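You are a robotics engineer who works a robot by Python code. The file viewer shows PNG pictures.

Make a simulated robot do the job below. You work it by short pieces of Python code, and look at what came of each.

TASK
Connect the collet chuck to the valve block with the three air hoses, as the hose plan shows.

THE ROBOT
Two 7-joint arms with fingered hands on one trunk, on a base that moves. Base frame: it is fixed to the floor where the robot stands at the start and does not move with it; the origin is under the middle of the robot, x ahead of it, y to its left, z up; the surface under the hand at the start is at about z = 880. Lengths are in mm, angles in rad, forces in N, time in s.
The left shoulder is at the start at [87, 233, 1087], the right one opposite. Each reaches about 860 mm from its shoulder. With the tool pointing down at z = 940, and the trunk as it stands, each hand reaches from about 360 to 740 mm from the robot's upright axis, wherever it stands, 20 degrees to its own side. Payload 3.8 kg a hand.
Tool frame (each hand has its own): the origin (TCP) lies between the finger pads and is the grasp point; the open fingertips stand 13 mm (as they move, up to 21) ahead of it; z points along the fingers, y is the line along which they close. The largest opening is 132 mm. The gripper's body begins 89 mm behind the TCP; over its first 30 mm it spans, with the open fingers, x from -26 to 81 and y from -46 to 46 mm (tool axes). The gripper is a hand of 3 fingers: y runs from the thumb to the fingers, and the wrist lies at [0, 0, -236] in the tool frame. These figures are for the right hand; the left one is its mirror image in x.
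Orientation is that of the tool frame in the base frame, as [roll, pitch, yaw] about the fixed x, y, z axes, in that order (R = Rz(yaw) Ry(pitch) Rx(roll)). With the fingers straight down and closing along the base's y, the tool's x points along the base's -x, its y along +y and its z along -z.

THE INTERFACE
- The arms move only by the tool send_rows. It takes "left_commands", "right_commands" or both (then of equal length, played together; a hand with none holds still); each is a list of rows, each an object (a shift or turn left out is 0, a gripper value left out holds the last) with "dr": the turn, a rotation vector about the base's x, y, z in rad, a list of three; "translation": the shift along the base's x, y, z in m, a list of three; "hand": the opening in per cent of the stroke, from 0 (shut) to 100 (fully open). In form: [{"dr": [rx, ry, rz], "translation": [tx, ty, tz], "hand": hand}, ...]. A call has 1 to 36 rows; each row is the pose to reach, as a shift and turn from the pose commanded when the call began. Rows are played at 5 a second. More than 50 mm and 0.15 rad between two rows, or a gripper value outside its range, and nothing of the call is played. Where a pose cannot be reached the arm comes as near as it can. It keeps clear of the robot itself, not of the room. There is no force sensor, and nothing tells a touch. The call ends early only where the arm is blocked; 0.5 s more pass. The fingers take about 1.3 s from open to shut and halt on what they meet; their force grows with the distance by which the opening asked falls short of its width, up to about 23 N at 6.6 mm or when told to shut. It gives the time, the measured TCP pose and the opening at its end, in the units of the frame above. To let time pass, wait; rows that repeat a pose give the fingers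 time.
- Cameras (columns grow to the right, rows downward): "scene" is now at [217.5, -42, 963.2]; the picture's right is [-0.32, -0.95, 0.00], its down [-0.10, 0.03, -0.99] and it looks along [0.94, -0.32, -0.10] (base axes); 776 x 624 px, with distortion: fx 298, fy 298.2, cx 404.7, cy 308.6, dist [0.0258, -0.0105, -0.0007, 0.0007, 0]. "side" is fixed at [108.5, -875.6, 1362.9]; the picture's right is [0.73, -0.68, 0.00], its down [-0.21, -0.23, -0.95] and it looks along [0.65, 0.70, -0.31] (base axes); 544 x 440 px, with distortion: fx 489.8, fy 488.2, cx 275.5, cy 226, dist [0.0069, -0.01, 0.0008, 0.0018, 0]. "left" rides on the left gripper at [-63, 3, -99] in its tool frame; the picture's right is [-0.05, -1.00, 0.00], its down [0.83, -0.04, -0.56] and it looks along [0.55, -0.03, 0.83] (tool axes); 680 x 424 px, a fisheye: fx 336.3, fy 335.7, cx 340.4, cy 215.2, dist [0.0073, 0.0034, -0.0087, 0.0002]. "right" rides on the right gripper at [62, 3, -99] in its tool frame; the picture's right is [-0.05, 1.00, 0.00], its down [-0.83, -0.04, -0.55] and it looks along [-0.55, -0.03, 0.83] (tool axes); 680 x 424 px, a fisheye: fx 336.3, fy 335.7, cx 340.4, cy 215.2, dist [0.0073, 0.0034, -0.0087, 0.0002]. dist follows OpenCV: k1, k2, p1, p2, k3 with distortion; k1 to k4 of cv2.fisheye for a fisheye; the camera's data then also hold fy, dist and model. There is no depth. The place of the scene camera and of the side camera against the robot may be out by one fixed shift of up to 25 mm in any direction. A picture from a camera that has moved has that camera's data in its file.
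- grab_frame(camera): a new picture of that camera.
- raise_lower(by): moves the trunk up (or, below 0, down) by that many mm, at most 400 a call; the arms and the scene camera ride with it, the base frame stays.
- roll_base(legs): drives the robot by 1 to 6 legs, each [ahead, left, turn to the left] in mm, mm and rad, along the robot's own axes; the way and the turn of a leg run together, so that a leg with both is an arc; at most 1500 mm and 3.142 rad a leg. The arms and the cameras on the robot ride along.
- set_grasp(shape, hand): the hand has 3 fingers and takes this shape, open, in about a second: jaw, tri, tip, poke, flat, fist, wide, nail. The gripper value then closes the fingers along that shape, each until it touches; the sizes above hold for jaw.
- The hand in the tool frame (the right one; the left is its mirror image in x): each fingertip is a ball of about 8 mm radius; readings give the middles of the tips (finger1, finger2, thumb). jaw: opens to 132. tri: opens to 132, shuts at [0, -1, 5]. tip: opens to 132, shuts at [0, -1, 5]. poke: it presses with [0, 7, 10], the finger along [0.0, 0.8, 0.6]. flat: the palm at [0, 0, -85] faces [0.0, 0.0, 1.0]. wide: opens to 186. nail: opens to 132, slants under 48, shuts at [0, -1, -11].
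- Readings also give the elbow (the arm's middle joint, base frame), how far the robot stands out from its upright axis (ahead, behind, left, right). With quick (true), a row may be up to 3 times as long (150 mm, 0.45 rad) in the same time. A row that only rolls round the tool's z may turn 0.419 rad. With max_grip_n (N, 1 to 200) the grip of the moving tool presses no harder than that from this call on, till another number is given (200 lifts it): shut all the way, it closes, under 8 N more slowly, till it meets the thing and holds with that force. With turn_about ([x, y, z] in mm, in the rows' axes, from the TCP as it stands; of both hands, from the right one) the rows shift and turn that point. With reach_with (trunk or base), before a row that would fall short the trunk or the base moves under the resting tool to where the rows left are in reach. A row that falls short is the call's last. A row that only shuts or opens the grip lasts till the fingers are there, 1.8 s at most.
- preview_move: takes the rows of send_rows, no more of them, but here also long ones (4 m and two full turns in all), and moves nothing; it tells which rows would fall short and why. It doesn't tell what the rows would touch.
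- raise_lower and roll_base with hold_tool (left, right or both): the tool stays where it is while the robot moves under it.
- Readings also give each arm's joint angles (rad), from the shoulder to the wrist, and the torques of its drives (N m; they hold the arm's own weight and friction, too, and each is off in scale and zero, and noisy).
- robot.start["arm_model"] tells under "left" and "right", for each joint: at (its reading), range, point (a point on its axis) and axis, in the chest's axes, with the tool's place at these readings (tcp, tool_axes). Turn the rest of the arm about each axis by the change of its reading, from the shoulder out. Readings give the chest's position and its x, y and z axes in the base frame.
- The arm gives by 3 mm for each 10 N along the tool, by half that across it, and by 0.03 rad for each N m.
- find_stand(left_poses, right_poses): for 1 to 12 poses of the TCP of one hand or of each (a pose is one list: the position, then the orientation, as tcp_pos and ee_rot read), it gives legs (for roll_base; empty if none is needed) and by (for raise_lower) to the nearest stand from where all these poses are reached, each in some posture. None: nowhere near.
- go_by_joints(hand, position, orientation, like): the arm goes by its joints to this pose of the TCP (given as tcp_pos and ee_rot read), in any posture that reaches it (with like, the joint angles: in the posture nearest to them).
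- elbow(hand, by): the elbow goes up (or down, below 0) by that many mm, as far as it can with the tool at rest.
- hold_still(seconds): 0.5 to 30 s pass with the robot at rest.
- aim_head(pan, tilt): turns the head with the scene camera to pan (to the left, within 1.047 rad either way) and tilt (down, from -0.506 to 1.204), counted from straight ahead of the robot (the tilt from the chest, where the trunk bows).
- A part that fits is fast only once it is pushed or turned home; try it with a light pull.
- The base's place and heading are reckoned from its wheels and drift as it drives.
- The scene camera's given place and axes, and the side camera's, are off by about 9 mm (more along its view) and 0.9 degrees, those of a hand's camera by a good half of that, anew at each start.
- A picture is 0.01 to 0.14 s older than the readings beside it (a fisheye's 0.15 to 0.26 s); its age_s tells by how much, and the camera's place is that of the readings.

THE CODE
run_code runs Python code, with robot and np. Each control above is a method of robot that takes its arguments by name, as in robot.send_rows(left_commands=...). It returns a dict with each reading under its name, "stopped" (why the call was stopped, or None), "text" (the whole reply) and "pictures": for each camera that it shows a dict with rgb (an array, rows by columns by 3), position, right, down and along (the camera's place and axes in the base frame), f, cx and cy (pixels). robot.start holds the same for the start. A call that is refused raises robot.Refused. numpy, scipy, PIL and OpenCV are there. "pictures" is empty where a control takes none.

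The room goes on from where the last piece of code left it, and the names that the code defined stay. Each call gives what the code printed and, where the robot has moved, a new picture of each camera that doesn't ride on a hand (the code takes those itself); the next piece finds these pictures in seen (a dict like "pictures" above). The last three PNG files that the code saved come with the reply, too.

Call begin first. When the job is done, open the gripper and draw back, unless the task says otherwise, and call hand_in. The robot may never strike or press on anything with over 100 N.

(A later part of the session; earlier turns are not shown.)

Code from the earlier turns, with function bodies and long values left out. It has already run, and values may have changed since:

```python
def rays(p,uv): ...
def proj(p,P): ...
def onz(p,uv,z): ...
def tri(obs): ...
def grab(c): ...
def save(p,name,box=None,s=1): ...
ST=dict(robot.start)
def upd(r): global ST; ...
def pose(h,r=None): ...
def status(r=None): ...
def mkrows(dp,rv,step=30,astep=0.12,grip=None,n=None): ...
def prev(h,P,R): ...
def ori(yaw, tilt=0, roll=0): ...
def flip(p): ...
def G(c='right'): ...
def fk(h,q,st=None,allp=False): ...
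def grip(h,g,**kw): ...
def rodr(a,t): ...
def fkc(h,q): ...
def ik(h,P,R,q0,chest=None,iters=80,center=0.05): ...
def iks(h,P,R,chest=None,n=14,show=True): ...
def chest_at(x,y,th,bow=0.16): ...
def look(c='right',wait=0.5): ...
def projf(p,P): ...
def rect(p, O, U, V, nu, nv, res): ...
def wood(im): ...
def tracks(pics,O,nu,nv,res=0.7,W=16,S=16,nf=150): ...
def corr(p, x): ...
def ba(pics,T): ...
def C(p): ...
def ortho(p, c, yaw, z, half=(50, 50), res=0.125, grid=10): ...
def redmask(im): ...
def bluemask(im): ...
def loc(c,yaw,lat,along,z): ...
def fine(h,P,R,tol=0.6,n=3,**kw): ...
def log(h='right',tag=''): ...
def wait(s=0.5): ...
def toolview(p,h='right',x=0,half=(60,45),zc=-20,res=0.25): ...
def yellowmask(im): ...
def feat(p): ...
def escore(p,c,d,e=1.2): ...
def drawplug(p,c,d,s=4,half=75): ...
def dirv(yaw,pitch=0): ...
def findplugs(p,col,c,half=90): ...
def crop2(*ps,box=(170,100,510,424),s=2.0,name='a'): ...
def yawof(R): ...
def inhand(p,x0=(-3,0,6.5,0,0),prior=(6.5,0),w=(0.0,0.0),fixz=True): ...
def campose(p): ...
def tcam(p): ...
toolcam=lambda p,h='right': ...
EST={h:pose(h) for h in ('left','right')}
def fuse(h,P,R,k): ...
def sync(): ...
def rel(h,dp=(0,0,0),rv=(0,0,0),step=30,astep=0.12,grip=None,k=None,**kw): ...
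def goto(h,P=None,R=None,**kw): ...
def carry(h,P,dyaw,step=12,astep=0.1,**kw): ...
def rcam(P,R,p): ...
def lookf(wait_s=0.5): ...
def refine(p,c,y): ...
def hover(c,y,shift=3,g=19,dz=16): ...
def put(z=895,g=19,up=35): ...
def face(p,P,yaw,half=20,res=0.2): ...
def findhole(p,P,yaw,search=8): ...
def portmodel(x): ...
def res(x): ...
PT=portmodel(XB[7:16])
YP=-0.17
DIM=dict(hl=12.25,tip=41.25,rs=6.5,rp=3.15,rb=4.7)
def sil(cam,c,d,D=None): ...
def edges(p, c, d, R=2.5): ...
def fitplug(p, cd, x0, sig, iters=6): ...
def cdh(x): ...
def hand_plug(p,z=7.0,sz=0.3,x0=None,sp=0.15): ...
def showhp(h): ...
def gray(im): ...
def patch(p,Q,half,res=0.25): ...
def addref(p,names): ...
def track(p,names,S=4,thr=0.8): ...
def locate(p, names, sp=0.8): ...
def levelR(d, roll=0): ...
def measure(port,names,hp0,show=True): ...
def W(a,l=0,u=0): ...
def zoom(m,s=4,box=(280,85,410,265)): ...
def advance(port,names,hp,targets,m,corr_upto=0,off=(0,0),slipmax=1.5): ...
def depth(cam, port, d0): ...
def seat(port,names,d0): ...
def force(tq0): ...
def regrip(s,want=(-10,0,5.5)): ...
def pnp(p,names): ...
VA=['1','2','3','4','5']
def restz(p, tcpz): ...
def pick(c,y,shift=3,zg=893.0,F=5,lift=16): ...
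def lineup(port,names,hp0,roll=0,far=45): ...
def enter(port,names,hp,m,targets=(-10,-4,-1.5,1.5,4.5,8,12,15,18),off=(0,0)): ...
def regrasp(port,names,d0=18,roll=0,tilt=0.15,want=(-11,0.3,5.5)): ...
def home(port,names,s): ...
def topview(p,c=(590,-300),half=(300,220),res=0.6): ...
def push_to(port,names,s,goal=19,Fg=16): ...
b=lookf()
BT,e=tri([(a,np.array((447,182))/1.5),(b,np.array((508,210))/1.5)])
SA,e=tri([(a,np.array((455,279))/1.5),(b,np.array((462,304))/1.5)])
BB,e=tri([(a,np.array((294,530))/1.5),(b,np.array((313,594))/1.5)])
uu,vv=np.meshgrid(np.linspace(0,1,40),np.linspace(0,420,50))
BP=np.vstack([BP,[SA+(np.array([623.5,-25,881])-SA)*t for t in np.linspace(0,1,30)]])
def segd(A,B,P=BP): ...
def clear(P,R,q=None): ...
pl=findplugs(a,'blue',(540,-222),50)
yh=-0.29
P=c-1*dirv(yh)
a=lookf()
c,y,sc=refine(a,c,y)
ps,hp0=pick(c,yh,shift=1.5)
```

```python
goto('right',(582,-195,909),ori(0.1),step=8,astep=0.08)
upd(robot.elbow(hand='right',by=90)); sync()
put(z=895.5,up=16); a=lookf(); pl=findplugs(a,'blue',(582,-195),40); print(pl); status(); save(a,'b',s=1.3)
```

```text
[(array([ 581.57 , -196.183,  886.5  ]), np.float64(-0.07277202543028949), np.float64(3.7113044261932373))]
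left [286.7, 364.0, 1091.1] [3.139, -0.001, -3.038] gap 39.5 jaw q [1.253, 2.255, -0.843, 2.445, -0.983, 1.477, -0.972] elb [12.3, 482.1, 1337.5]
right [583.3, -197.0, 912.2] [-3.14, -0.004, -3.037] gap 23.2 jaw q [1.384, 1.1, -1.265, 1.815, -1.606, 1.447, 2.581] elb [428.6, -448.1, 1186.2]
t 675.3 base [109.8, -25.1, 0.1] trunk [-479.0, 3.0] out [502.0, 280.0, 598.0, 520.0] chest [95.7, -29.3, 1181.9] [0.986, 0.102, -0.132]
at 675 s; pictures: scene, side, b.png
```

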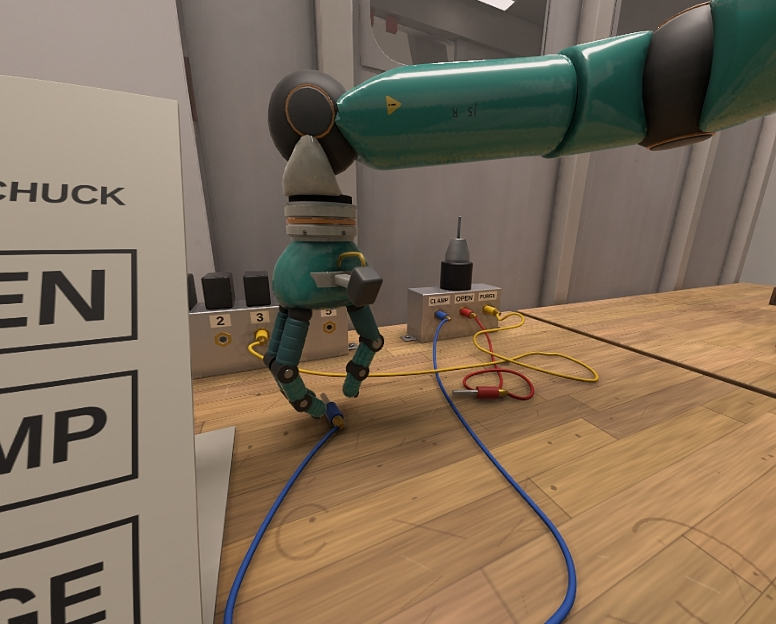

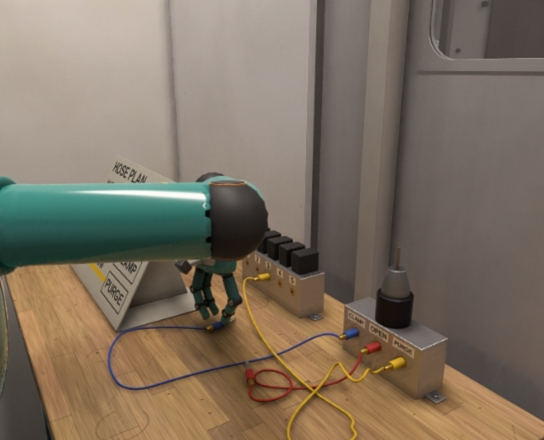

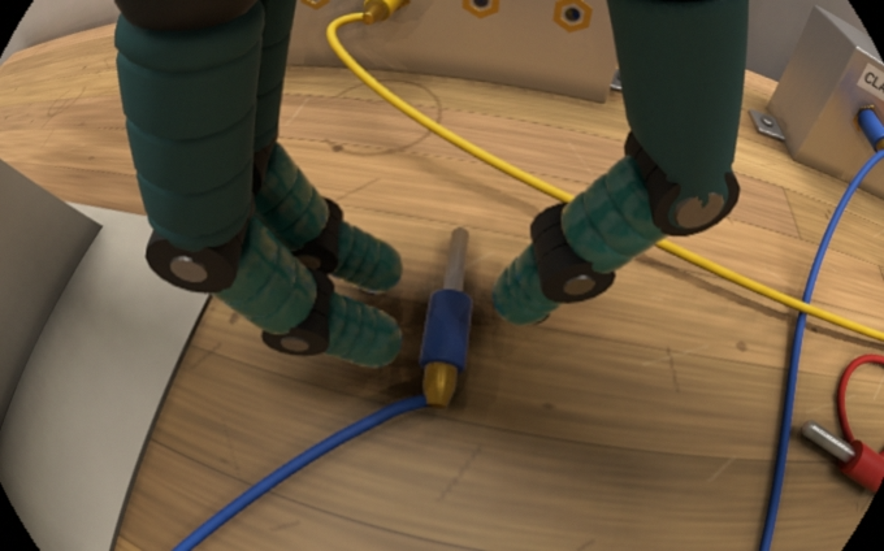

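```python
def clr(): print('clear',clear(*EST['right'],np.array(ST['right_joint angles'])),'elb',ST['right_elbow'],'q',ST['right_joint angles'])
c,y,_=pl[0]
c,y,a=hover(c,y,shift=3.3,g=18)
ps,hp0=pick(c,y,shift=3.3); crop2(*ps,s=1.6,name='c'); z0=hp0['x'][2]-0.1
if ST['right_finger_gap']>5:
    grip('right',0,max_grip_n=8)
    goto('right',(585,-200,965),ori(-0.1,0,0.4),step=8,astep=0.06); clr()
    goto('right',(660,-170,965),ori(-0.17,0,0.4),step=10); clr()
    goto('right',(678,-100,960),ori(-0.17,0,0.4),step=8); clr()
    a=lookf(); h=hand_plug(a,z0,0.05,hp0['x']); showhp(h); save(a,'a',s=1.5)
```

```text
refined [-0.314 -0.073  0.   ] -0.0028367583264074098 3.724503517150879
F [-0.1  0.6 -3.8]
tcp z [894.4 896.2 894.1 894.5] in-hand z 7.97
plug c [-4.23 -0.91  7.98] yaw -0.072 pitch 0.003 tip [-45.82  -3.9    7.87] e 0.26
gap 7.4 [[12.0, 11.0, 6.5], [-12.2, 10.9, 6.0], [-0.1, -14.2, 3.9]]
plug c [-4.04 -0.87  8.12] yaw -0.073 pitch -0.006 tip [-45.63  -3.9    8.39] e 0.28
clear {'e': 0, 'm': 0, 'q4': np.float64(1.87), 'fore': 141, 'hand': 94, 'cam': 114, 'upper': 347} elb [371.0, -511.3, 1199.7] q [1.243, 1.344, -1.077, 1.874, -1.328, 1.173, 2.529]
clear {'e': 0, 'm': 0, 'q4': np.float64(1.57), 'fore': 123, 'hand': 96, 'cam': 79, 'upper': 312} elb [419.3, -458.1, 1185.4] q [1.335, 1.129, -1.101, 1.566, -1.361, 1.236, 2.524]
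clear {'e': 0, 'm': 0, 'q4': np.float64(1.43), 'fore': 74, 'hand': 59, 'cam': 39, 'upper': 259} elb [452.9, -400.9, 1177.2] q [1.415, 0.932, -1.141, 1.429, -1.426, 1.234, 2.597]
plug c [-4.1  -0.8   8.02] yaw -0.076 pitch 0.001 tip [-45.68  -3.96   8.  ] e 0.34
at 691 s; pictures: scene, side, c.png, a.png
```

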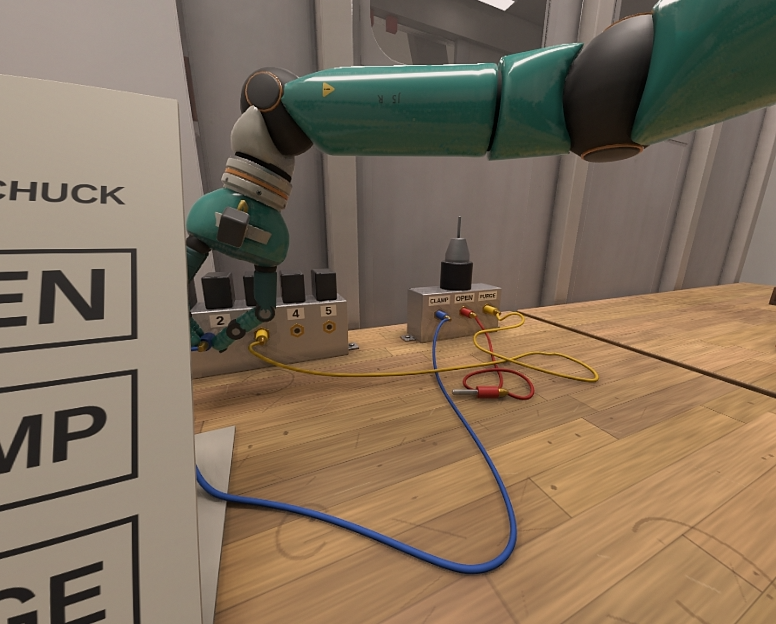

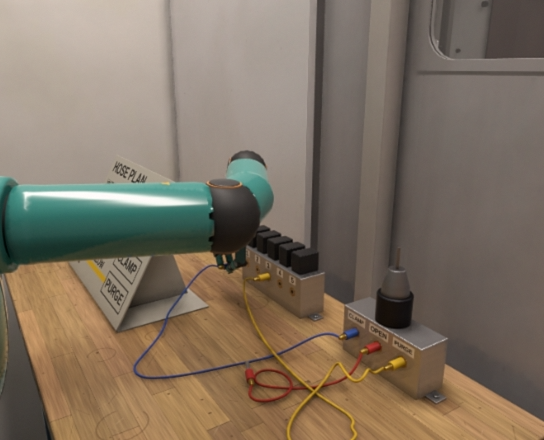

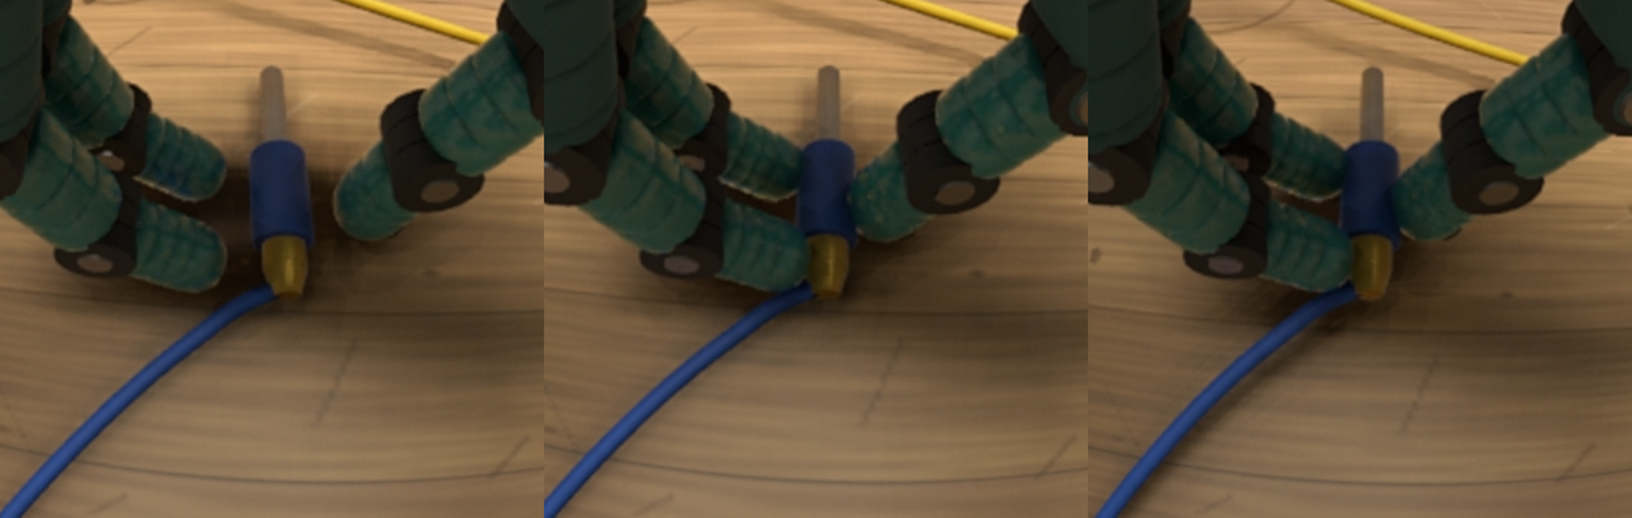

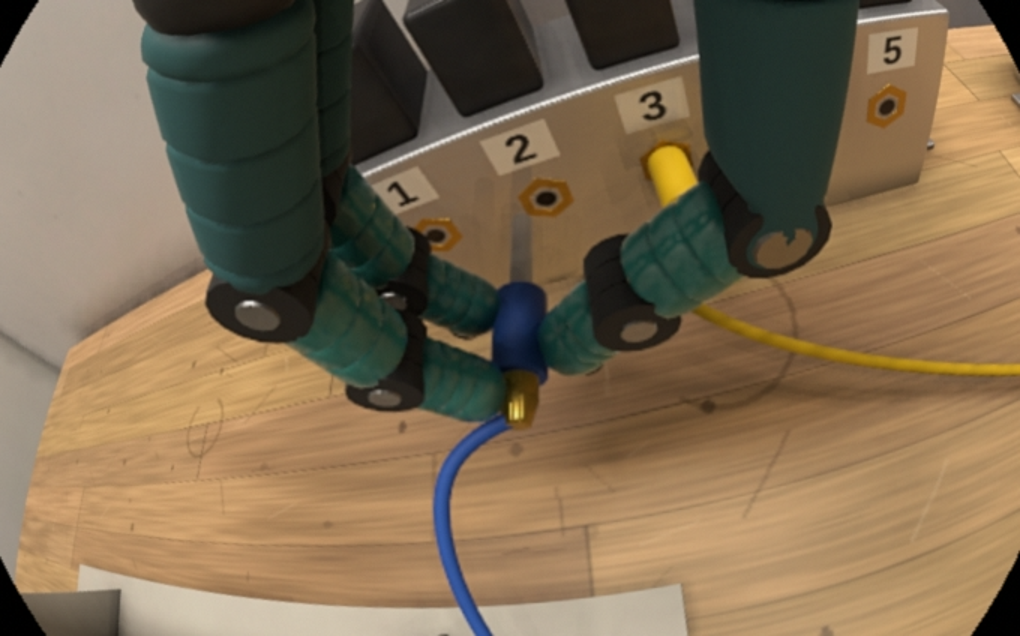

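```python
hp,m=lineup('1',VA,h,roll=0.4,far=30); clr()
```

```text
tip along/left/up [-31.04   0.32  -0.55] dir [ 0.011 -0.013] inhand [-3.94 -0.9   8.11] [-0.069 -0.018] [-45.53  -3.77   8.85] gap 7.5 (22, 0.16, array([-0.24,  0.07, -0.12]))
tip along/left/up [-19.77   1.28  -0.52] dir [ 0.001 -0.003] inhand [-3.98 -0.88  8.17] [-0.07 -0.02] [-45.57  -3.8    8.99] gap 7.5 (22, 0.17, array([ 0.05,  0.76, -0.41]))
clear {'e': 0, 'm': 0, 'q4': np.float64(1.33), 'fore': 51, 'hand': 53, 'cam': 54, 'upper': 221} elb [465.7, -370.9, 1160.2] q [1.421, 0.812, -1.166, 1.33, -1.473, 1.192, 2.534]
at 695 s; pictures: scene, side, a.png, b.png
```

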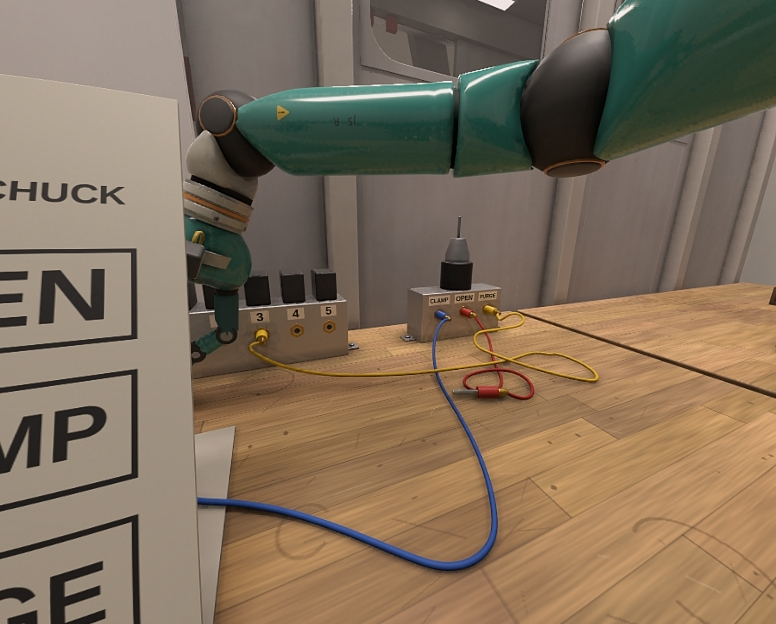

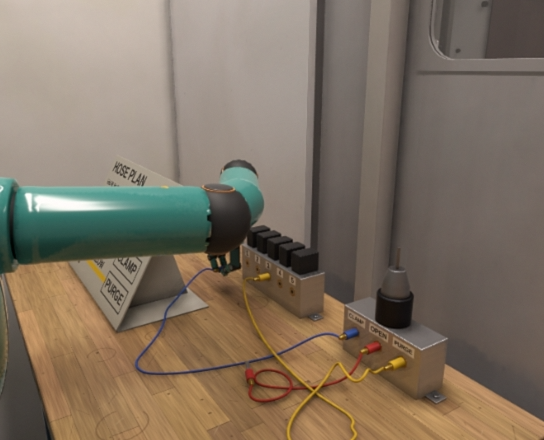

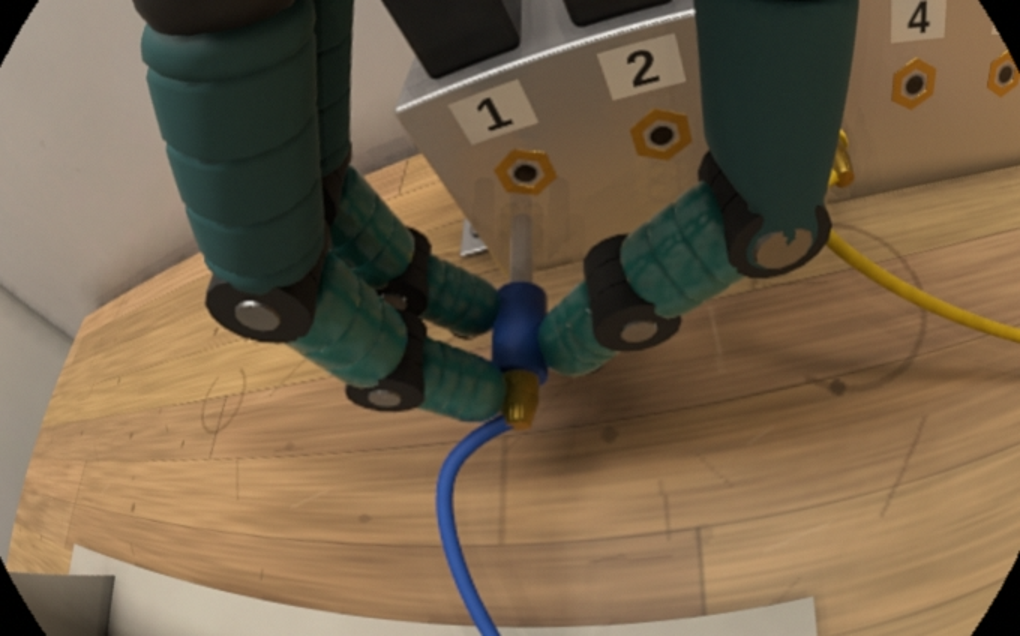

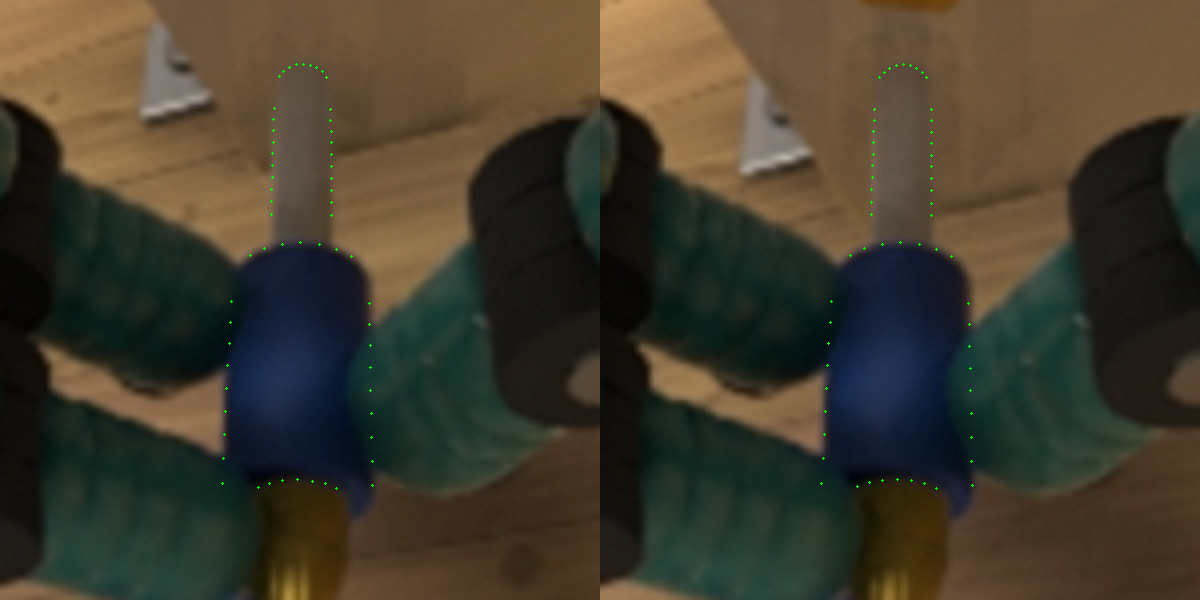

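```python
hp=hand_plug(m['p'],7.9,0.05,hp['x']); showhp(hp)
ms=enter('1',VA,hp,m); clr()
```

```text
plug c [-3.79 -0.86  7.9 ] yaw -0.071 pitch -0.024 tip [-45.37  -3.8    8.92] e 0.23
t -10 tip [-10.21   0.08   0.05] F [0. 0. 0.] slip [-0.2  0.1  0.1] dang [-0.004  0.018] gap 7.5 24
t -4 tip [-3.84  0.06  0.79] F [0. 0. 0.] slip [-0.3  0.   0.1] dang [-0.003  0.024] gap 7.5 23
t -1.5 tip [-1.55  0.02  0.5 ] F [ 0.   0.  -0.1] slip [-0.9 -0.   0.1] dang [-0.001  0.091] gap 7.5 21
t 1.5 tip [ 0.91 -0.18 -0.94] F [-0.1 -0.1  0.3] slip [-0.9 -0.1  0.1] dang [0.001 0.091] gap 7.5 18
t 4.5 tip [ 5.05  1.18 -0.54] F [ 0.   0.2 -0. ] slip [ 0.  -0.1 -0. ] dang [-0.014  0.017] gap 7.5 17
t 8 tip [8.21 0.43 0.66] F [-0.3  0.3 -0.1] slip [ 0.  -0.1  0.1] dang [-0.018  0.002] gap 7.5 17
t 12 tip [ 9.94  0.91 -0.93] F [ 3.   0.3 -1. ] slip [ 0.3 -0.1 -0.1] dang [-0.019  0.014] gap 7.5 14
t 15 tip [15.03  0.5   0.12] F [ 3.1 -0.2 -0.4] slip [ 0.4 -0.  -0. ] dang [-0.004  0.002] gap 7.5 15
t 18 tip [17.25  0.51  0.36] F [ 4.5  0.2 -0.5] slip [ 0.5 -0.1  0. ] dang [-0.016  0.001] gap 7.5 14
clear {'e': 0, 'm': 0, 'q4': np.float64(1.09), 'fore': 74, 'hand': 91, 'cam': 80, 'upper': 194} elb [474.7, -339.9, 1159.3] q [1.45, 0.73, -1.152, 1.093, -1.431, 1.236, 2.375]
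at 709 s; pictures: scene, side, a.png
```

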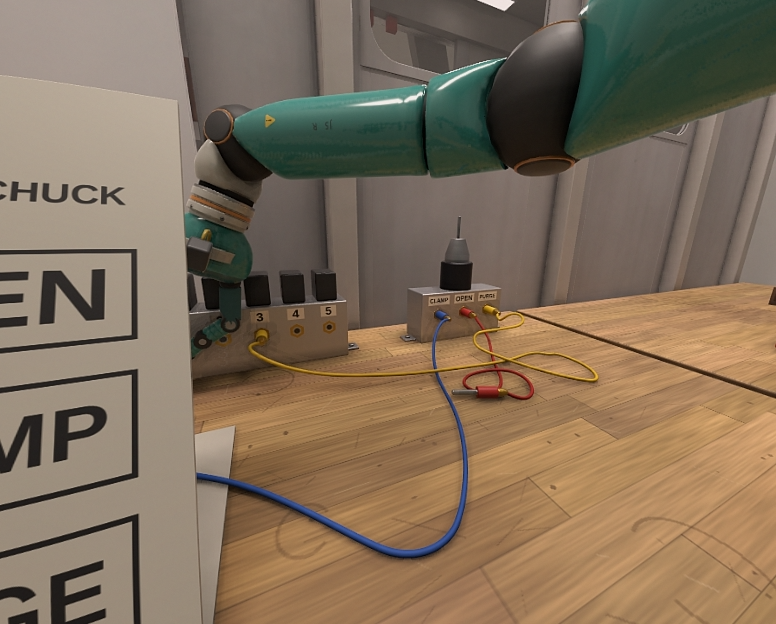

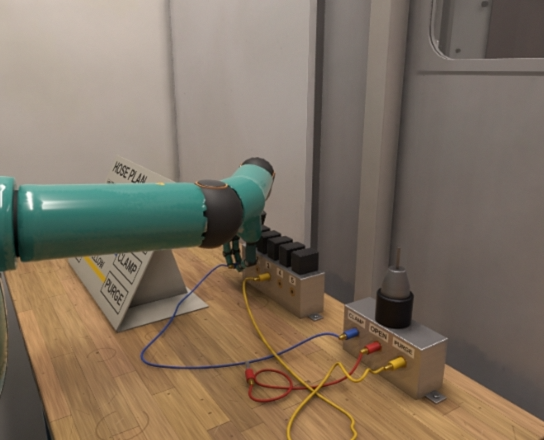

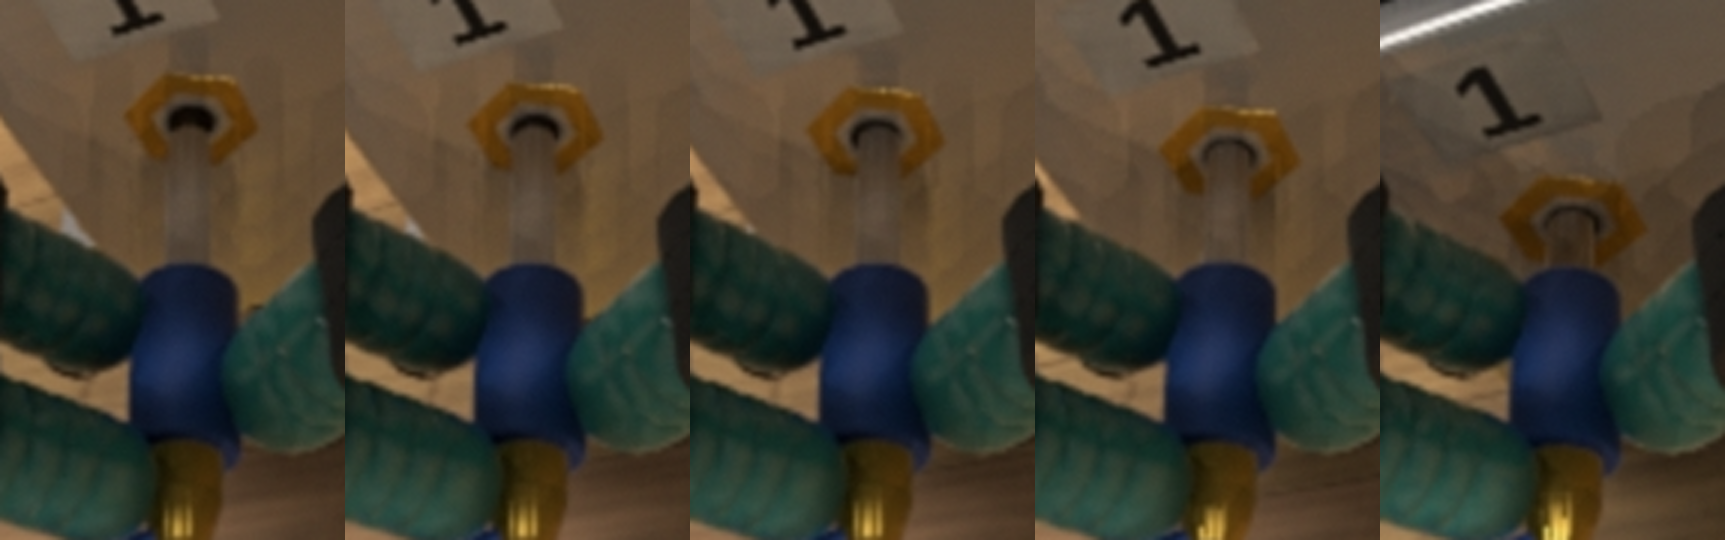

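```python
s=regrasp('1',VA,17,roll=0.37); clr()
if 14<s['dep']<22 and abs(s['ch'][1])<2: s=home('1',VA,s)
```

```text
depth 16.87 yaw -0.001 pitch 0.002 sleeve in tool [-2.85 -0.72  8.27] gap 20.8 tq [12.83, 4.71, 5.98, 0.29, 0.29, -0.24] (13, 0.15, array([ 1.41, -0.54, -1.19]))
depth 17.29 yaw -0.009 pitch 0.011 sleeve in tool [-10.6    0.11   7.08] gap 20.8 tq [12.35, 4.17, 6.46, 0.07, 0.16, -0.27] (20, 0.12, array([ 0.73, -1.03,  0.28]))
depth 17.21 yaw -0.002 pitch 0.012 sleeve in tool [-11.56   0.03   4.45] gap 20.8 tq [12.44, 4.89, 6.32, 0.08, 0.17, -0.24] (21, 0.12, array([ 0.03, -0.37, -0.71]))
clear {'e': 0, 'm': 0, 'q4': np.float64(1.31), 'fore': 45, 'hand': 51, 'cam': 52, 'upper': 213} elb [469.2, -357.4, 1165.9] q [1.449, 0.792, -1.215, 1.312, -1.599, 1.133, 2.667]
depth 17.56 yaw 0.027 pitch 0.011 sleeve in tool [-12.46  -1.68   3.82] gap 8.5 tq [12.26, 6.54, 6.28, -0.24, -0.43, -0.16] (18, 0.09, array([-0.31,  0.24, -0.66]))
depth 18.38 yaw 0.020 pitch 0.008 sleeve in tool [-12.63  -1.37   3.33] gap 8.4 tq [13.48, 7.95, 6.65, -2.11, -1.56, -0.66] (18, 0.11, array([-1.37,  0.33, -1.23]))
    F [ 7.5 -1.9  0.1]
depth 18.58 yaw 0.026 pitch 0.007 sleeve in tool [-12.35  -1.36   3.15] gap 8.4 tq [13.74, 9.05, 7.07, -2.41, -2.05, -0.92] (18, 0.12, array([-2.25,  0.51, -1.36]))
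    F [ 9.8 -2.1  0.5]
depth 19.00 yaw 0.025 pitch 0.007 sleeve in tool [-12.06  -1.33   2.91] gap 8.4 tq [14.22, 9.9, 7.15, -3.31, -2.79, -1.12] (18, 0.13, array([-2.87,  0.41, -1.5 ]))
    F [13.  -2.7  0.2]
depth 20.36 yaw 0.016 pitch 0.009 sleeve in tool [-11.83  -1.15   2.31] gap 8.4 tq [14.06, 10.26, 7.37, -3.68, -2.93, -1.28] (17, 0.07, array([-2.4 ,  0.39, -1.48]))
    F [14.  -2.5  0.1]
depth 20.85 yaw 0.015 pitch 0.007 sleeve in tool [-10.51  -0.73   0.66] gap 8.0 tq [15.39, 10.67, 8.21, -3.79, -3.12, -1.59] (17, 0.14, array([-1.99,  0.26, -2.07]))
    F [15.1 -2.4  1.9]
depth 20.79 yaw 0.019 pitch -0.004 sleeve in tool [-6.66  0.55 -4.25] gap 6.3 tq [17.02, 11.73, 9.4, -3.05, -2.23, -1.02] (16, 0.12, array([ 0.27, -0.18,  0.25]))
    F [ 9.6 -5.4  7.8]
depth 20.81 yaw 0.015 pitch -0.006 sleeve in tool [-5.44  0.7  -5.73] gap 5.5 tq [17.94, 13.52, 9.9, -3.98, -3.2, -1.73] (14, 0.13, array([-0.23,  0.04, -0.64]))
    F [14.8 -5.   7.9]
pushed to 20.805914257238268 [14.83  -5.011  7.869]
depth 20.96 yaw 0.011 pitch -0.004 sleeve in tool [-7.17  1.57 -5.06] gap 4.7 tq [15.89, 7.93, 8.86, 0.62, 0.55, 0.27] (16, 0.11, array([ 1.11, -1.09,  0.14]))
pull [-4.4 -5.1 10.1]
depth 20.34 yaw 0.009 pitch 0.000 sleeve in tool [-4.71 -0.3   3.94] gap 22.9 tq [12.58, 5.18, 6.42, 0.18, 0.13, -0.27] (19, 0.12, array([-0.82, -0.44, -0.28]))
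at 733 s; pictures: scene, side, a.png
```

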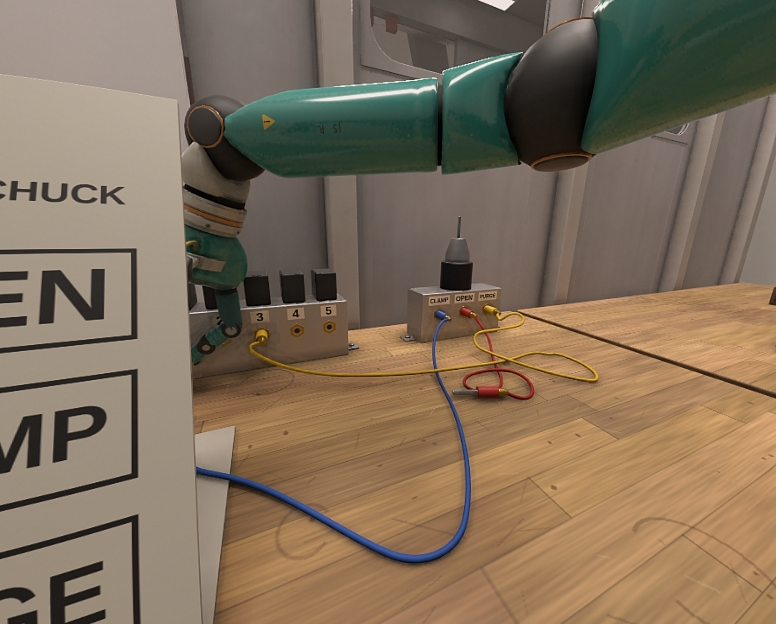

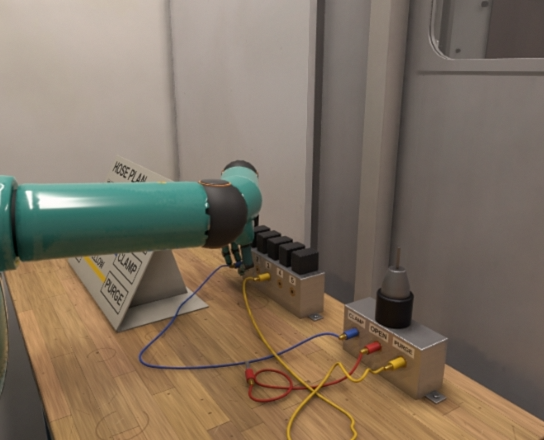

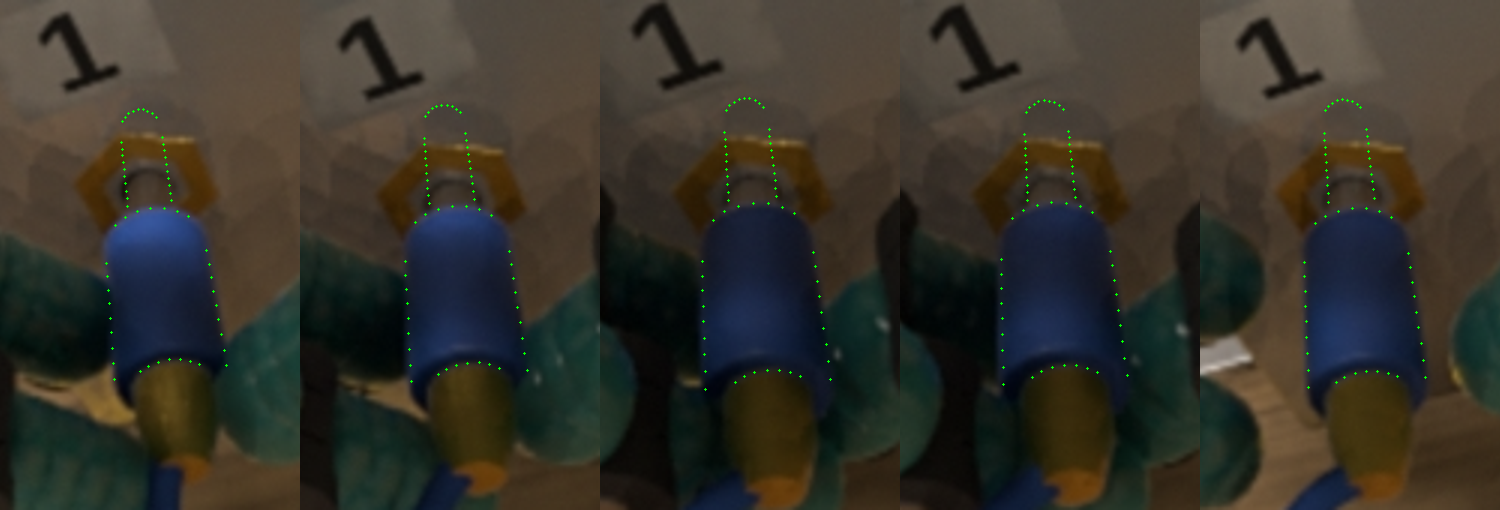

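```python
def place(port,names,s,want,tol=0.7):
    for i in range(5):
        e=s['ch']-np.array(want)
        if np.abs(e).max()<tol: break
        rel('right',s['R'].apply(e)*(1 if i==0 else 0.7),step=2); s=seat(port,names,s['dep'])
    return s
def home(port,names,s):
    tq0=np.array(ST['right_joint torques']); SS=[]
    grip('right',0,max_grip_n=23); s=seat(port,names,s['dep']); SS.append(s); z0=s['ch'][2]
    for i in range(13):
        rel('right',W(2.5),step=1,k=0); s=seat(port,names,s['dep']+1); F=force(tq0); print('    F',F.round(1)); SS.append(s)
        if F[0]>17 or s['ch'][0]>-7 or abs(s['ch'][2]-z0)>3: break
    print('pushed to',s['dep'],F)
    for i in range(6):
        rel('right',W(-4 if F[0]>5 else -2),step=1,k=0); wait(); F=force(tq0)
        if F[0]<(-4 if s['dep']>29 else 1): break
    s=seat(port,names,s['dep']); print('pull',F.round(1)); SS.append(s)
    rel('right',W(-F[0]*0.45),step=1,k=0)
    grip('right',16); s=seat(port,names,s['dep']); SS.append(s)
    save(np.hstack([drawplug(s['cam'],s['c'],s['d'],s=3,half=85)[:,100:400] for s in (SS[0],SS[len(SS)//2],SS[-3],SS[-2],SS[-1])]),'a')
    return s
s=place('1',VA,s,(-10,0.3,6.3))
s=home('1',VA,s)
```

```text
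depth 20.56 yaw 0.004 pitch 0.006 sleeve in tool [-9.04  1.54  5.96] gap 22.9 tq [12.45, 4.66, 6.51, 0.2, 0.13, -0.28] (19, 0.12, array([ 0.25, -1.63, -0.93]))
depth 20.64 yaw -0.000 pitch 0.006 sleeve in tool [-10.61   0.46   6.49] gap 22.9 tq [12.4, 4.75, 6.36, 0.1, 0.15, -0.3] (19, 0.1, array([-0.35, -1.35, -0.43]))
depth 19.90 yaw 0.026 pitch 0.013 sleeve in tool [-9.99 -0.94  6.55] gap 8.8 tq [11.99, 5.23, 5.54, -0.36, -0.27, 0.11] (19, 0.12, array([-0.1 , -1.16,  0.03]))
depth 20.41 yaw 0.020 pitch 0.009 sleeve in tool [-10.46  -0.53   6.08] gap 8.8 tq [13.0, 7.06, 6.81, -0.95, -0.94, -0.38] (18, 0.11, array([-1.7 , -1.29, -0.48]))
    F [ 4.  -2.2  1. ]
depth 20.41 yaw 0.023 pitch 0.008 sleeve in tool [-9.94 -0.58  5.81] gap 8.8 tq [13.76, 8.68, 7.18, -2.36, -2.06, -1.03] (18, 0.14, array([-2.36, -1.03, -0.46]))
    F [ 9.8 -1.9  0.5]
depth 20.68 yaw 0.025 pitch 0.007 sleeve in tool [-9.58 -0.59  5.58] gap 8.8 tq [14.55, 9.72, 7.57, -3.38, -2.82, -1.55] (18, 0.16, array([-2.88, -0.82, -0.92]))
    F [13.9 -1.6  0.4]
depth 23.72 yaw 0.018 pitch 0.007 sleeve in tool [-9.61 -0.57  5.38] gap 8.8 tq [13.94, 7.91, 6.98, -2.56, -1.96, -1.32] (16, 0.12, array([-1.48, -0.77, -0.8 ]))
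    F [10.4 -0.5 -0.5]
depth 27.56 yaw 0.012 pitch 0.013 sleeve in tool [-9.81 -0.5   5.72] gap 8.8 tq [14.16, 8.02, 7.25, -2.47, -2.04, -1.34] (14, 0.09, array([-0.13, -0.57, -0.52]))
    F [10.5 -0.8  0.1]
depth 29.51 yaw 0.025 pitch 0.010 sleeve in tool [-9.36 -0.41  5.22] gap 8.8 tq [13.84, 8.36, 6.86, -2.4, -2.03, -1.29] (14, 0.1, array([ 0.3 , -0.58, -0.42]))
    F [10.4 -1.  -0.4]
depth 30.49 yaw 0.031 pitch 0.005 sleeve in tool [-9.23 -0.46  5.61] gap 8.7 tq [14.67, 9.44, 7.55, -3.04, -2.48, -1.44] (13, 0.11, array([-0.52, -0.38,  0.06]))
    F [12.2 -2.1  1.2]
depth 30.46 yaw 0.029 pitch 0.004 sleeve in tool [-8.84 -0.44  5.23] gap 8.7 tq [14.92, 10.6, 7.45, -3.82, -3.3, -1.98] (13, 0.11, array([-1.53, -0.25, -0.46]))
    F [16.6 -1.6 -0. ]
depth 30.33 yaw 0.022 pitch 0.002 sleeve in tool [-7.53 -0.47  4.53] gap 8.8 tq [15.52, 10.87, 7.69, -4.84, -3.93, -2.54] (14, 0.15, array([-1.78, -0.02, -1.1 ]))
    F [20.3 -0.9 -0.7]
pushed to 30.325429902138726 [20.323 -0.898 -0.703]
depth 30.44 yaw 0.025 pitch 0.003 sleeve in tool [-9.32 -0.09  5.9 ] gap 8.7 tq [12.43, 4.47, 6.03, 1.3, 1.17, 0.64] (14, 0.13, array([ 3.11, -0.63,  0.06]))
pull [-6.3 -2.4  2.2]
depth 30.46 yaw 0.012 pitch 0.008 sleeve in tool [-9.43 -0.02  6.23] gap 22.3 tq [12.68, 4.55, 6.42, 0.2, 0.14, -0.29] (15, 0.08, array([ 0.44, -0.61,  0.22]))
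at 760 s; pictures: scene, side, a.png
```

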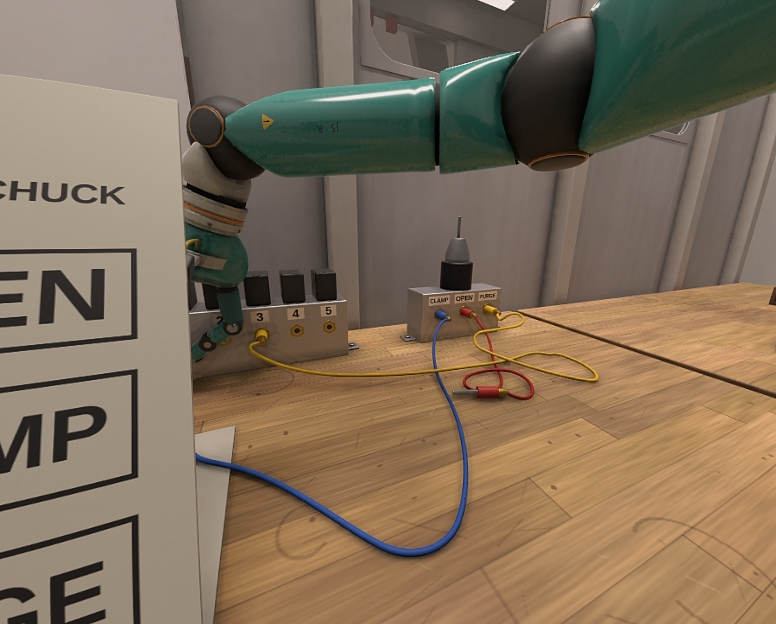

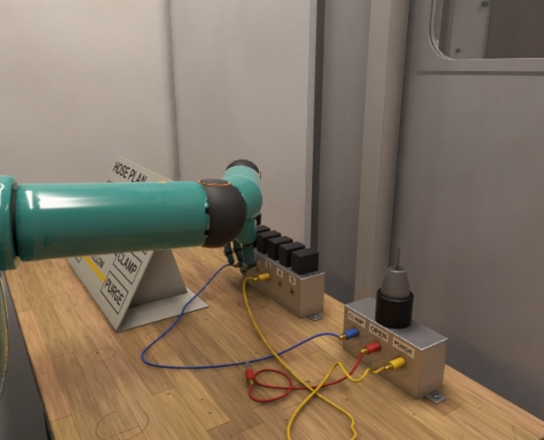

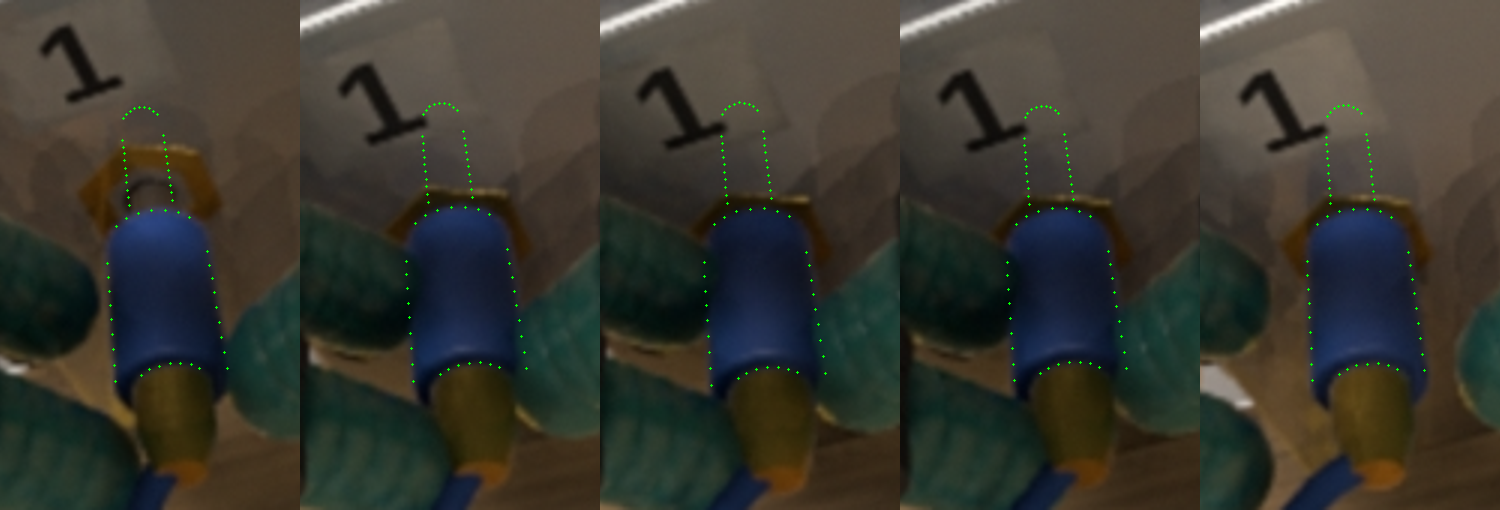

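```python
rel('right',EST['right'][1].apply([0,0,-42])+W(-4),step=6); clr()
goto('right',(685,-220,985),None,step=15); clr()
goto('right',(520,-380,990),ori(0.9),grip=70,step=25)
a=lookf(); pl=findplugs(a,'red',(525,-365),60); print(pl); save(a,'a',s=1.5); save(ortho(a,(545,-385),0,883,(110,90),0.25,20),'b')
```

```text
clear {'e': 0, 'm': 0, 'q4': np.float64(1.34), 'fore': 65, 'hand': 62, 'cam': 57, 'upper': 227} elb [467.2, -370.9, 1186.7] q [1.491, 0.85, -1.18, 1.339, -1.557, 1.196, 2.656]
clear {'e': 0, 'm': 0, 'q4': np.float64(1.59), 'fore': 157, 'hand': 129, 'cam': 117, 'upper': 330} elb [401.3, -480.4, 1201.7] q [1.358, 1.236, -1.126, 1.593, -1.429, 1.175, 2.506]
[(array([ 523.862, -362.685,  886.5  ]), np.float64(0.9956872345704904), np.float64(4.372576713562012))]
at 767 s; pictures: scene, side, a.png, b.png
```

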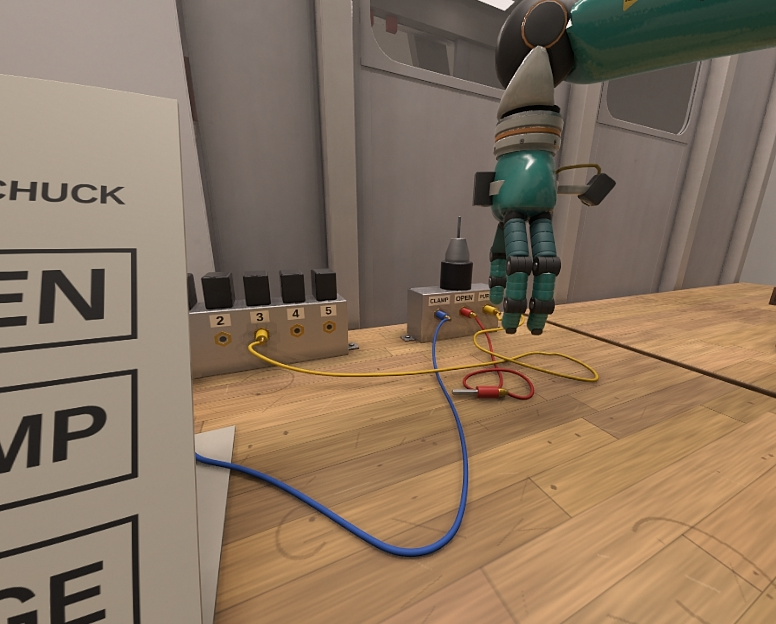

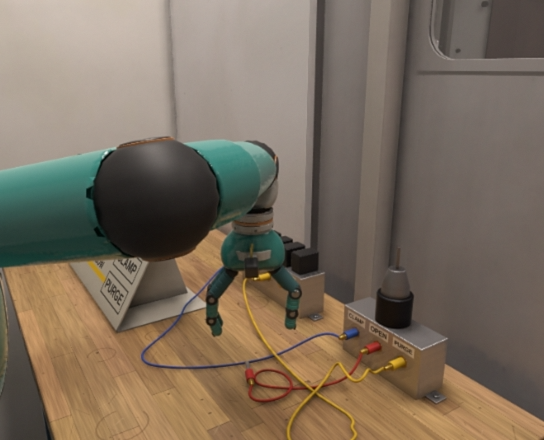

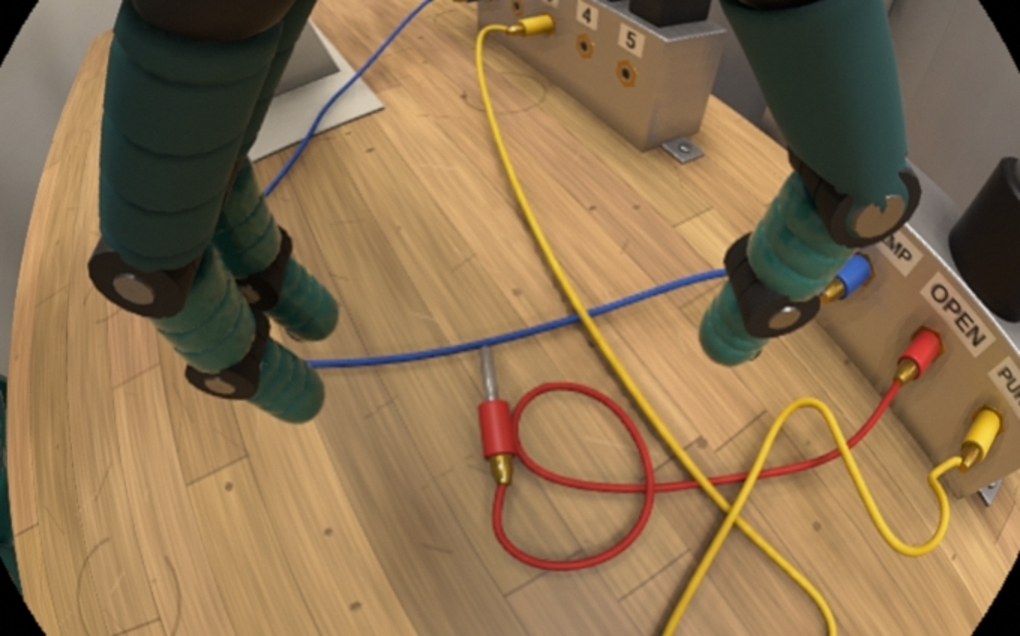

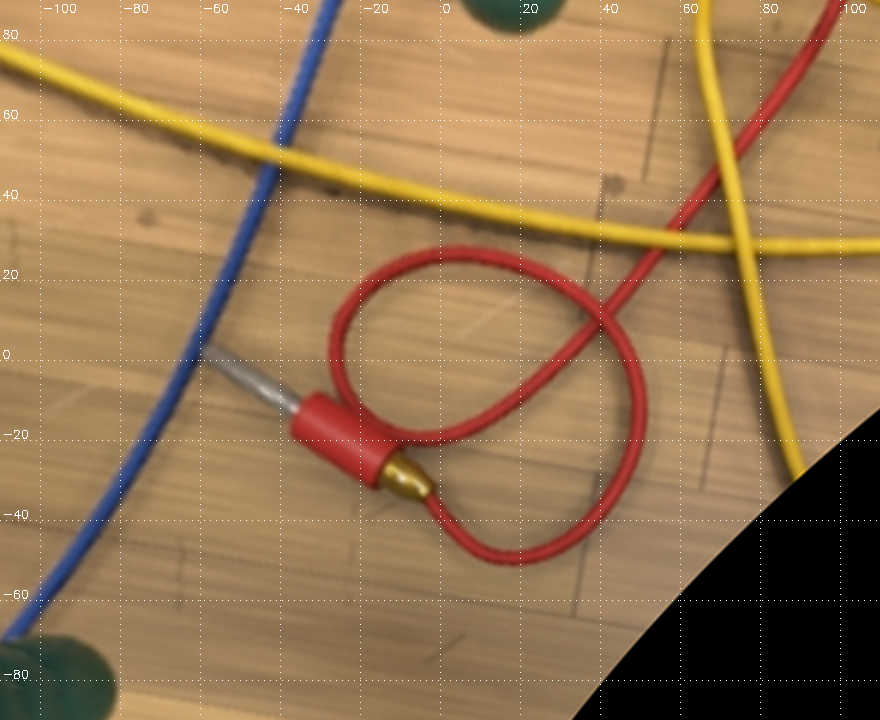

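```python
c,y,_=pl[0]
goto('right',(530,-358,935),ori(y),grip=15,step=15)
c,y,a=hover(c,y,shift=-21,g=14)
P=c+21*dirv(y); P[2]=899; goto('right',P,ori(y),step=4); P[2]=893.3; tq=np.array(ST['right_joint torques']); goto('right',P,None,step=1.5,k=0); b=lookf(); print(force(tq),pose('right')[0])
grip('right',0,max_grip_n=4); wait(0.6); c_=lookf(); log()
rel('right',(0,0,4),step=2); d=lookf(); log()
crop2(b,c_,d,s=1.6)
```

```text
refined [-1.795 -0.437  0.   ] 0.004641691083252741 3.8724660873413086
[-0.402 -0.595 -4.917] [ 534.7 -346.   896.1]
 776.0 [535.5, -346.2, 897.0] [-3.135, 0.005, -2.14] gap 4.5 [[11.5, 8.0, 4.9], [-12.2, 2.3, 3.8], [0.5, -13.8, 4.0]] ch [94.6, -27.4, 1182.7] tq [4.96, 5.48, 3.83, 0.46, 0.78, 0.22, 0.02]
 777.3 [533.2, -347.1, 897.2] [-3.14, 0.0, -2.14] gap 3.0 [[11.5, 8.0, 4.9], [-12.2, 0.7, 4.4], [-0.1, -11.5, 2.9]] ch [94.6, -27.5, 1182.7] tq [6.92, 6.27, 5.74, -0.41, 0.04, 0.07, 0.02]
at 777 s; pictures: scene, side, a.png
```

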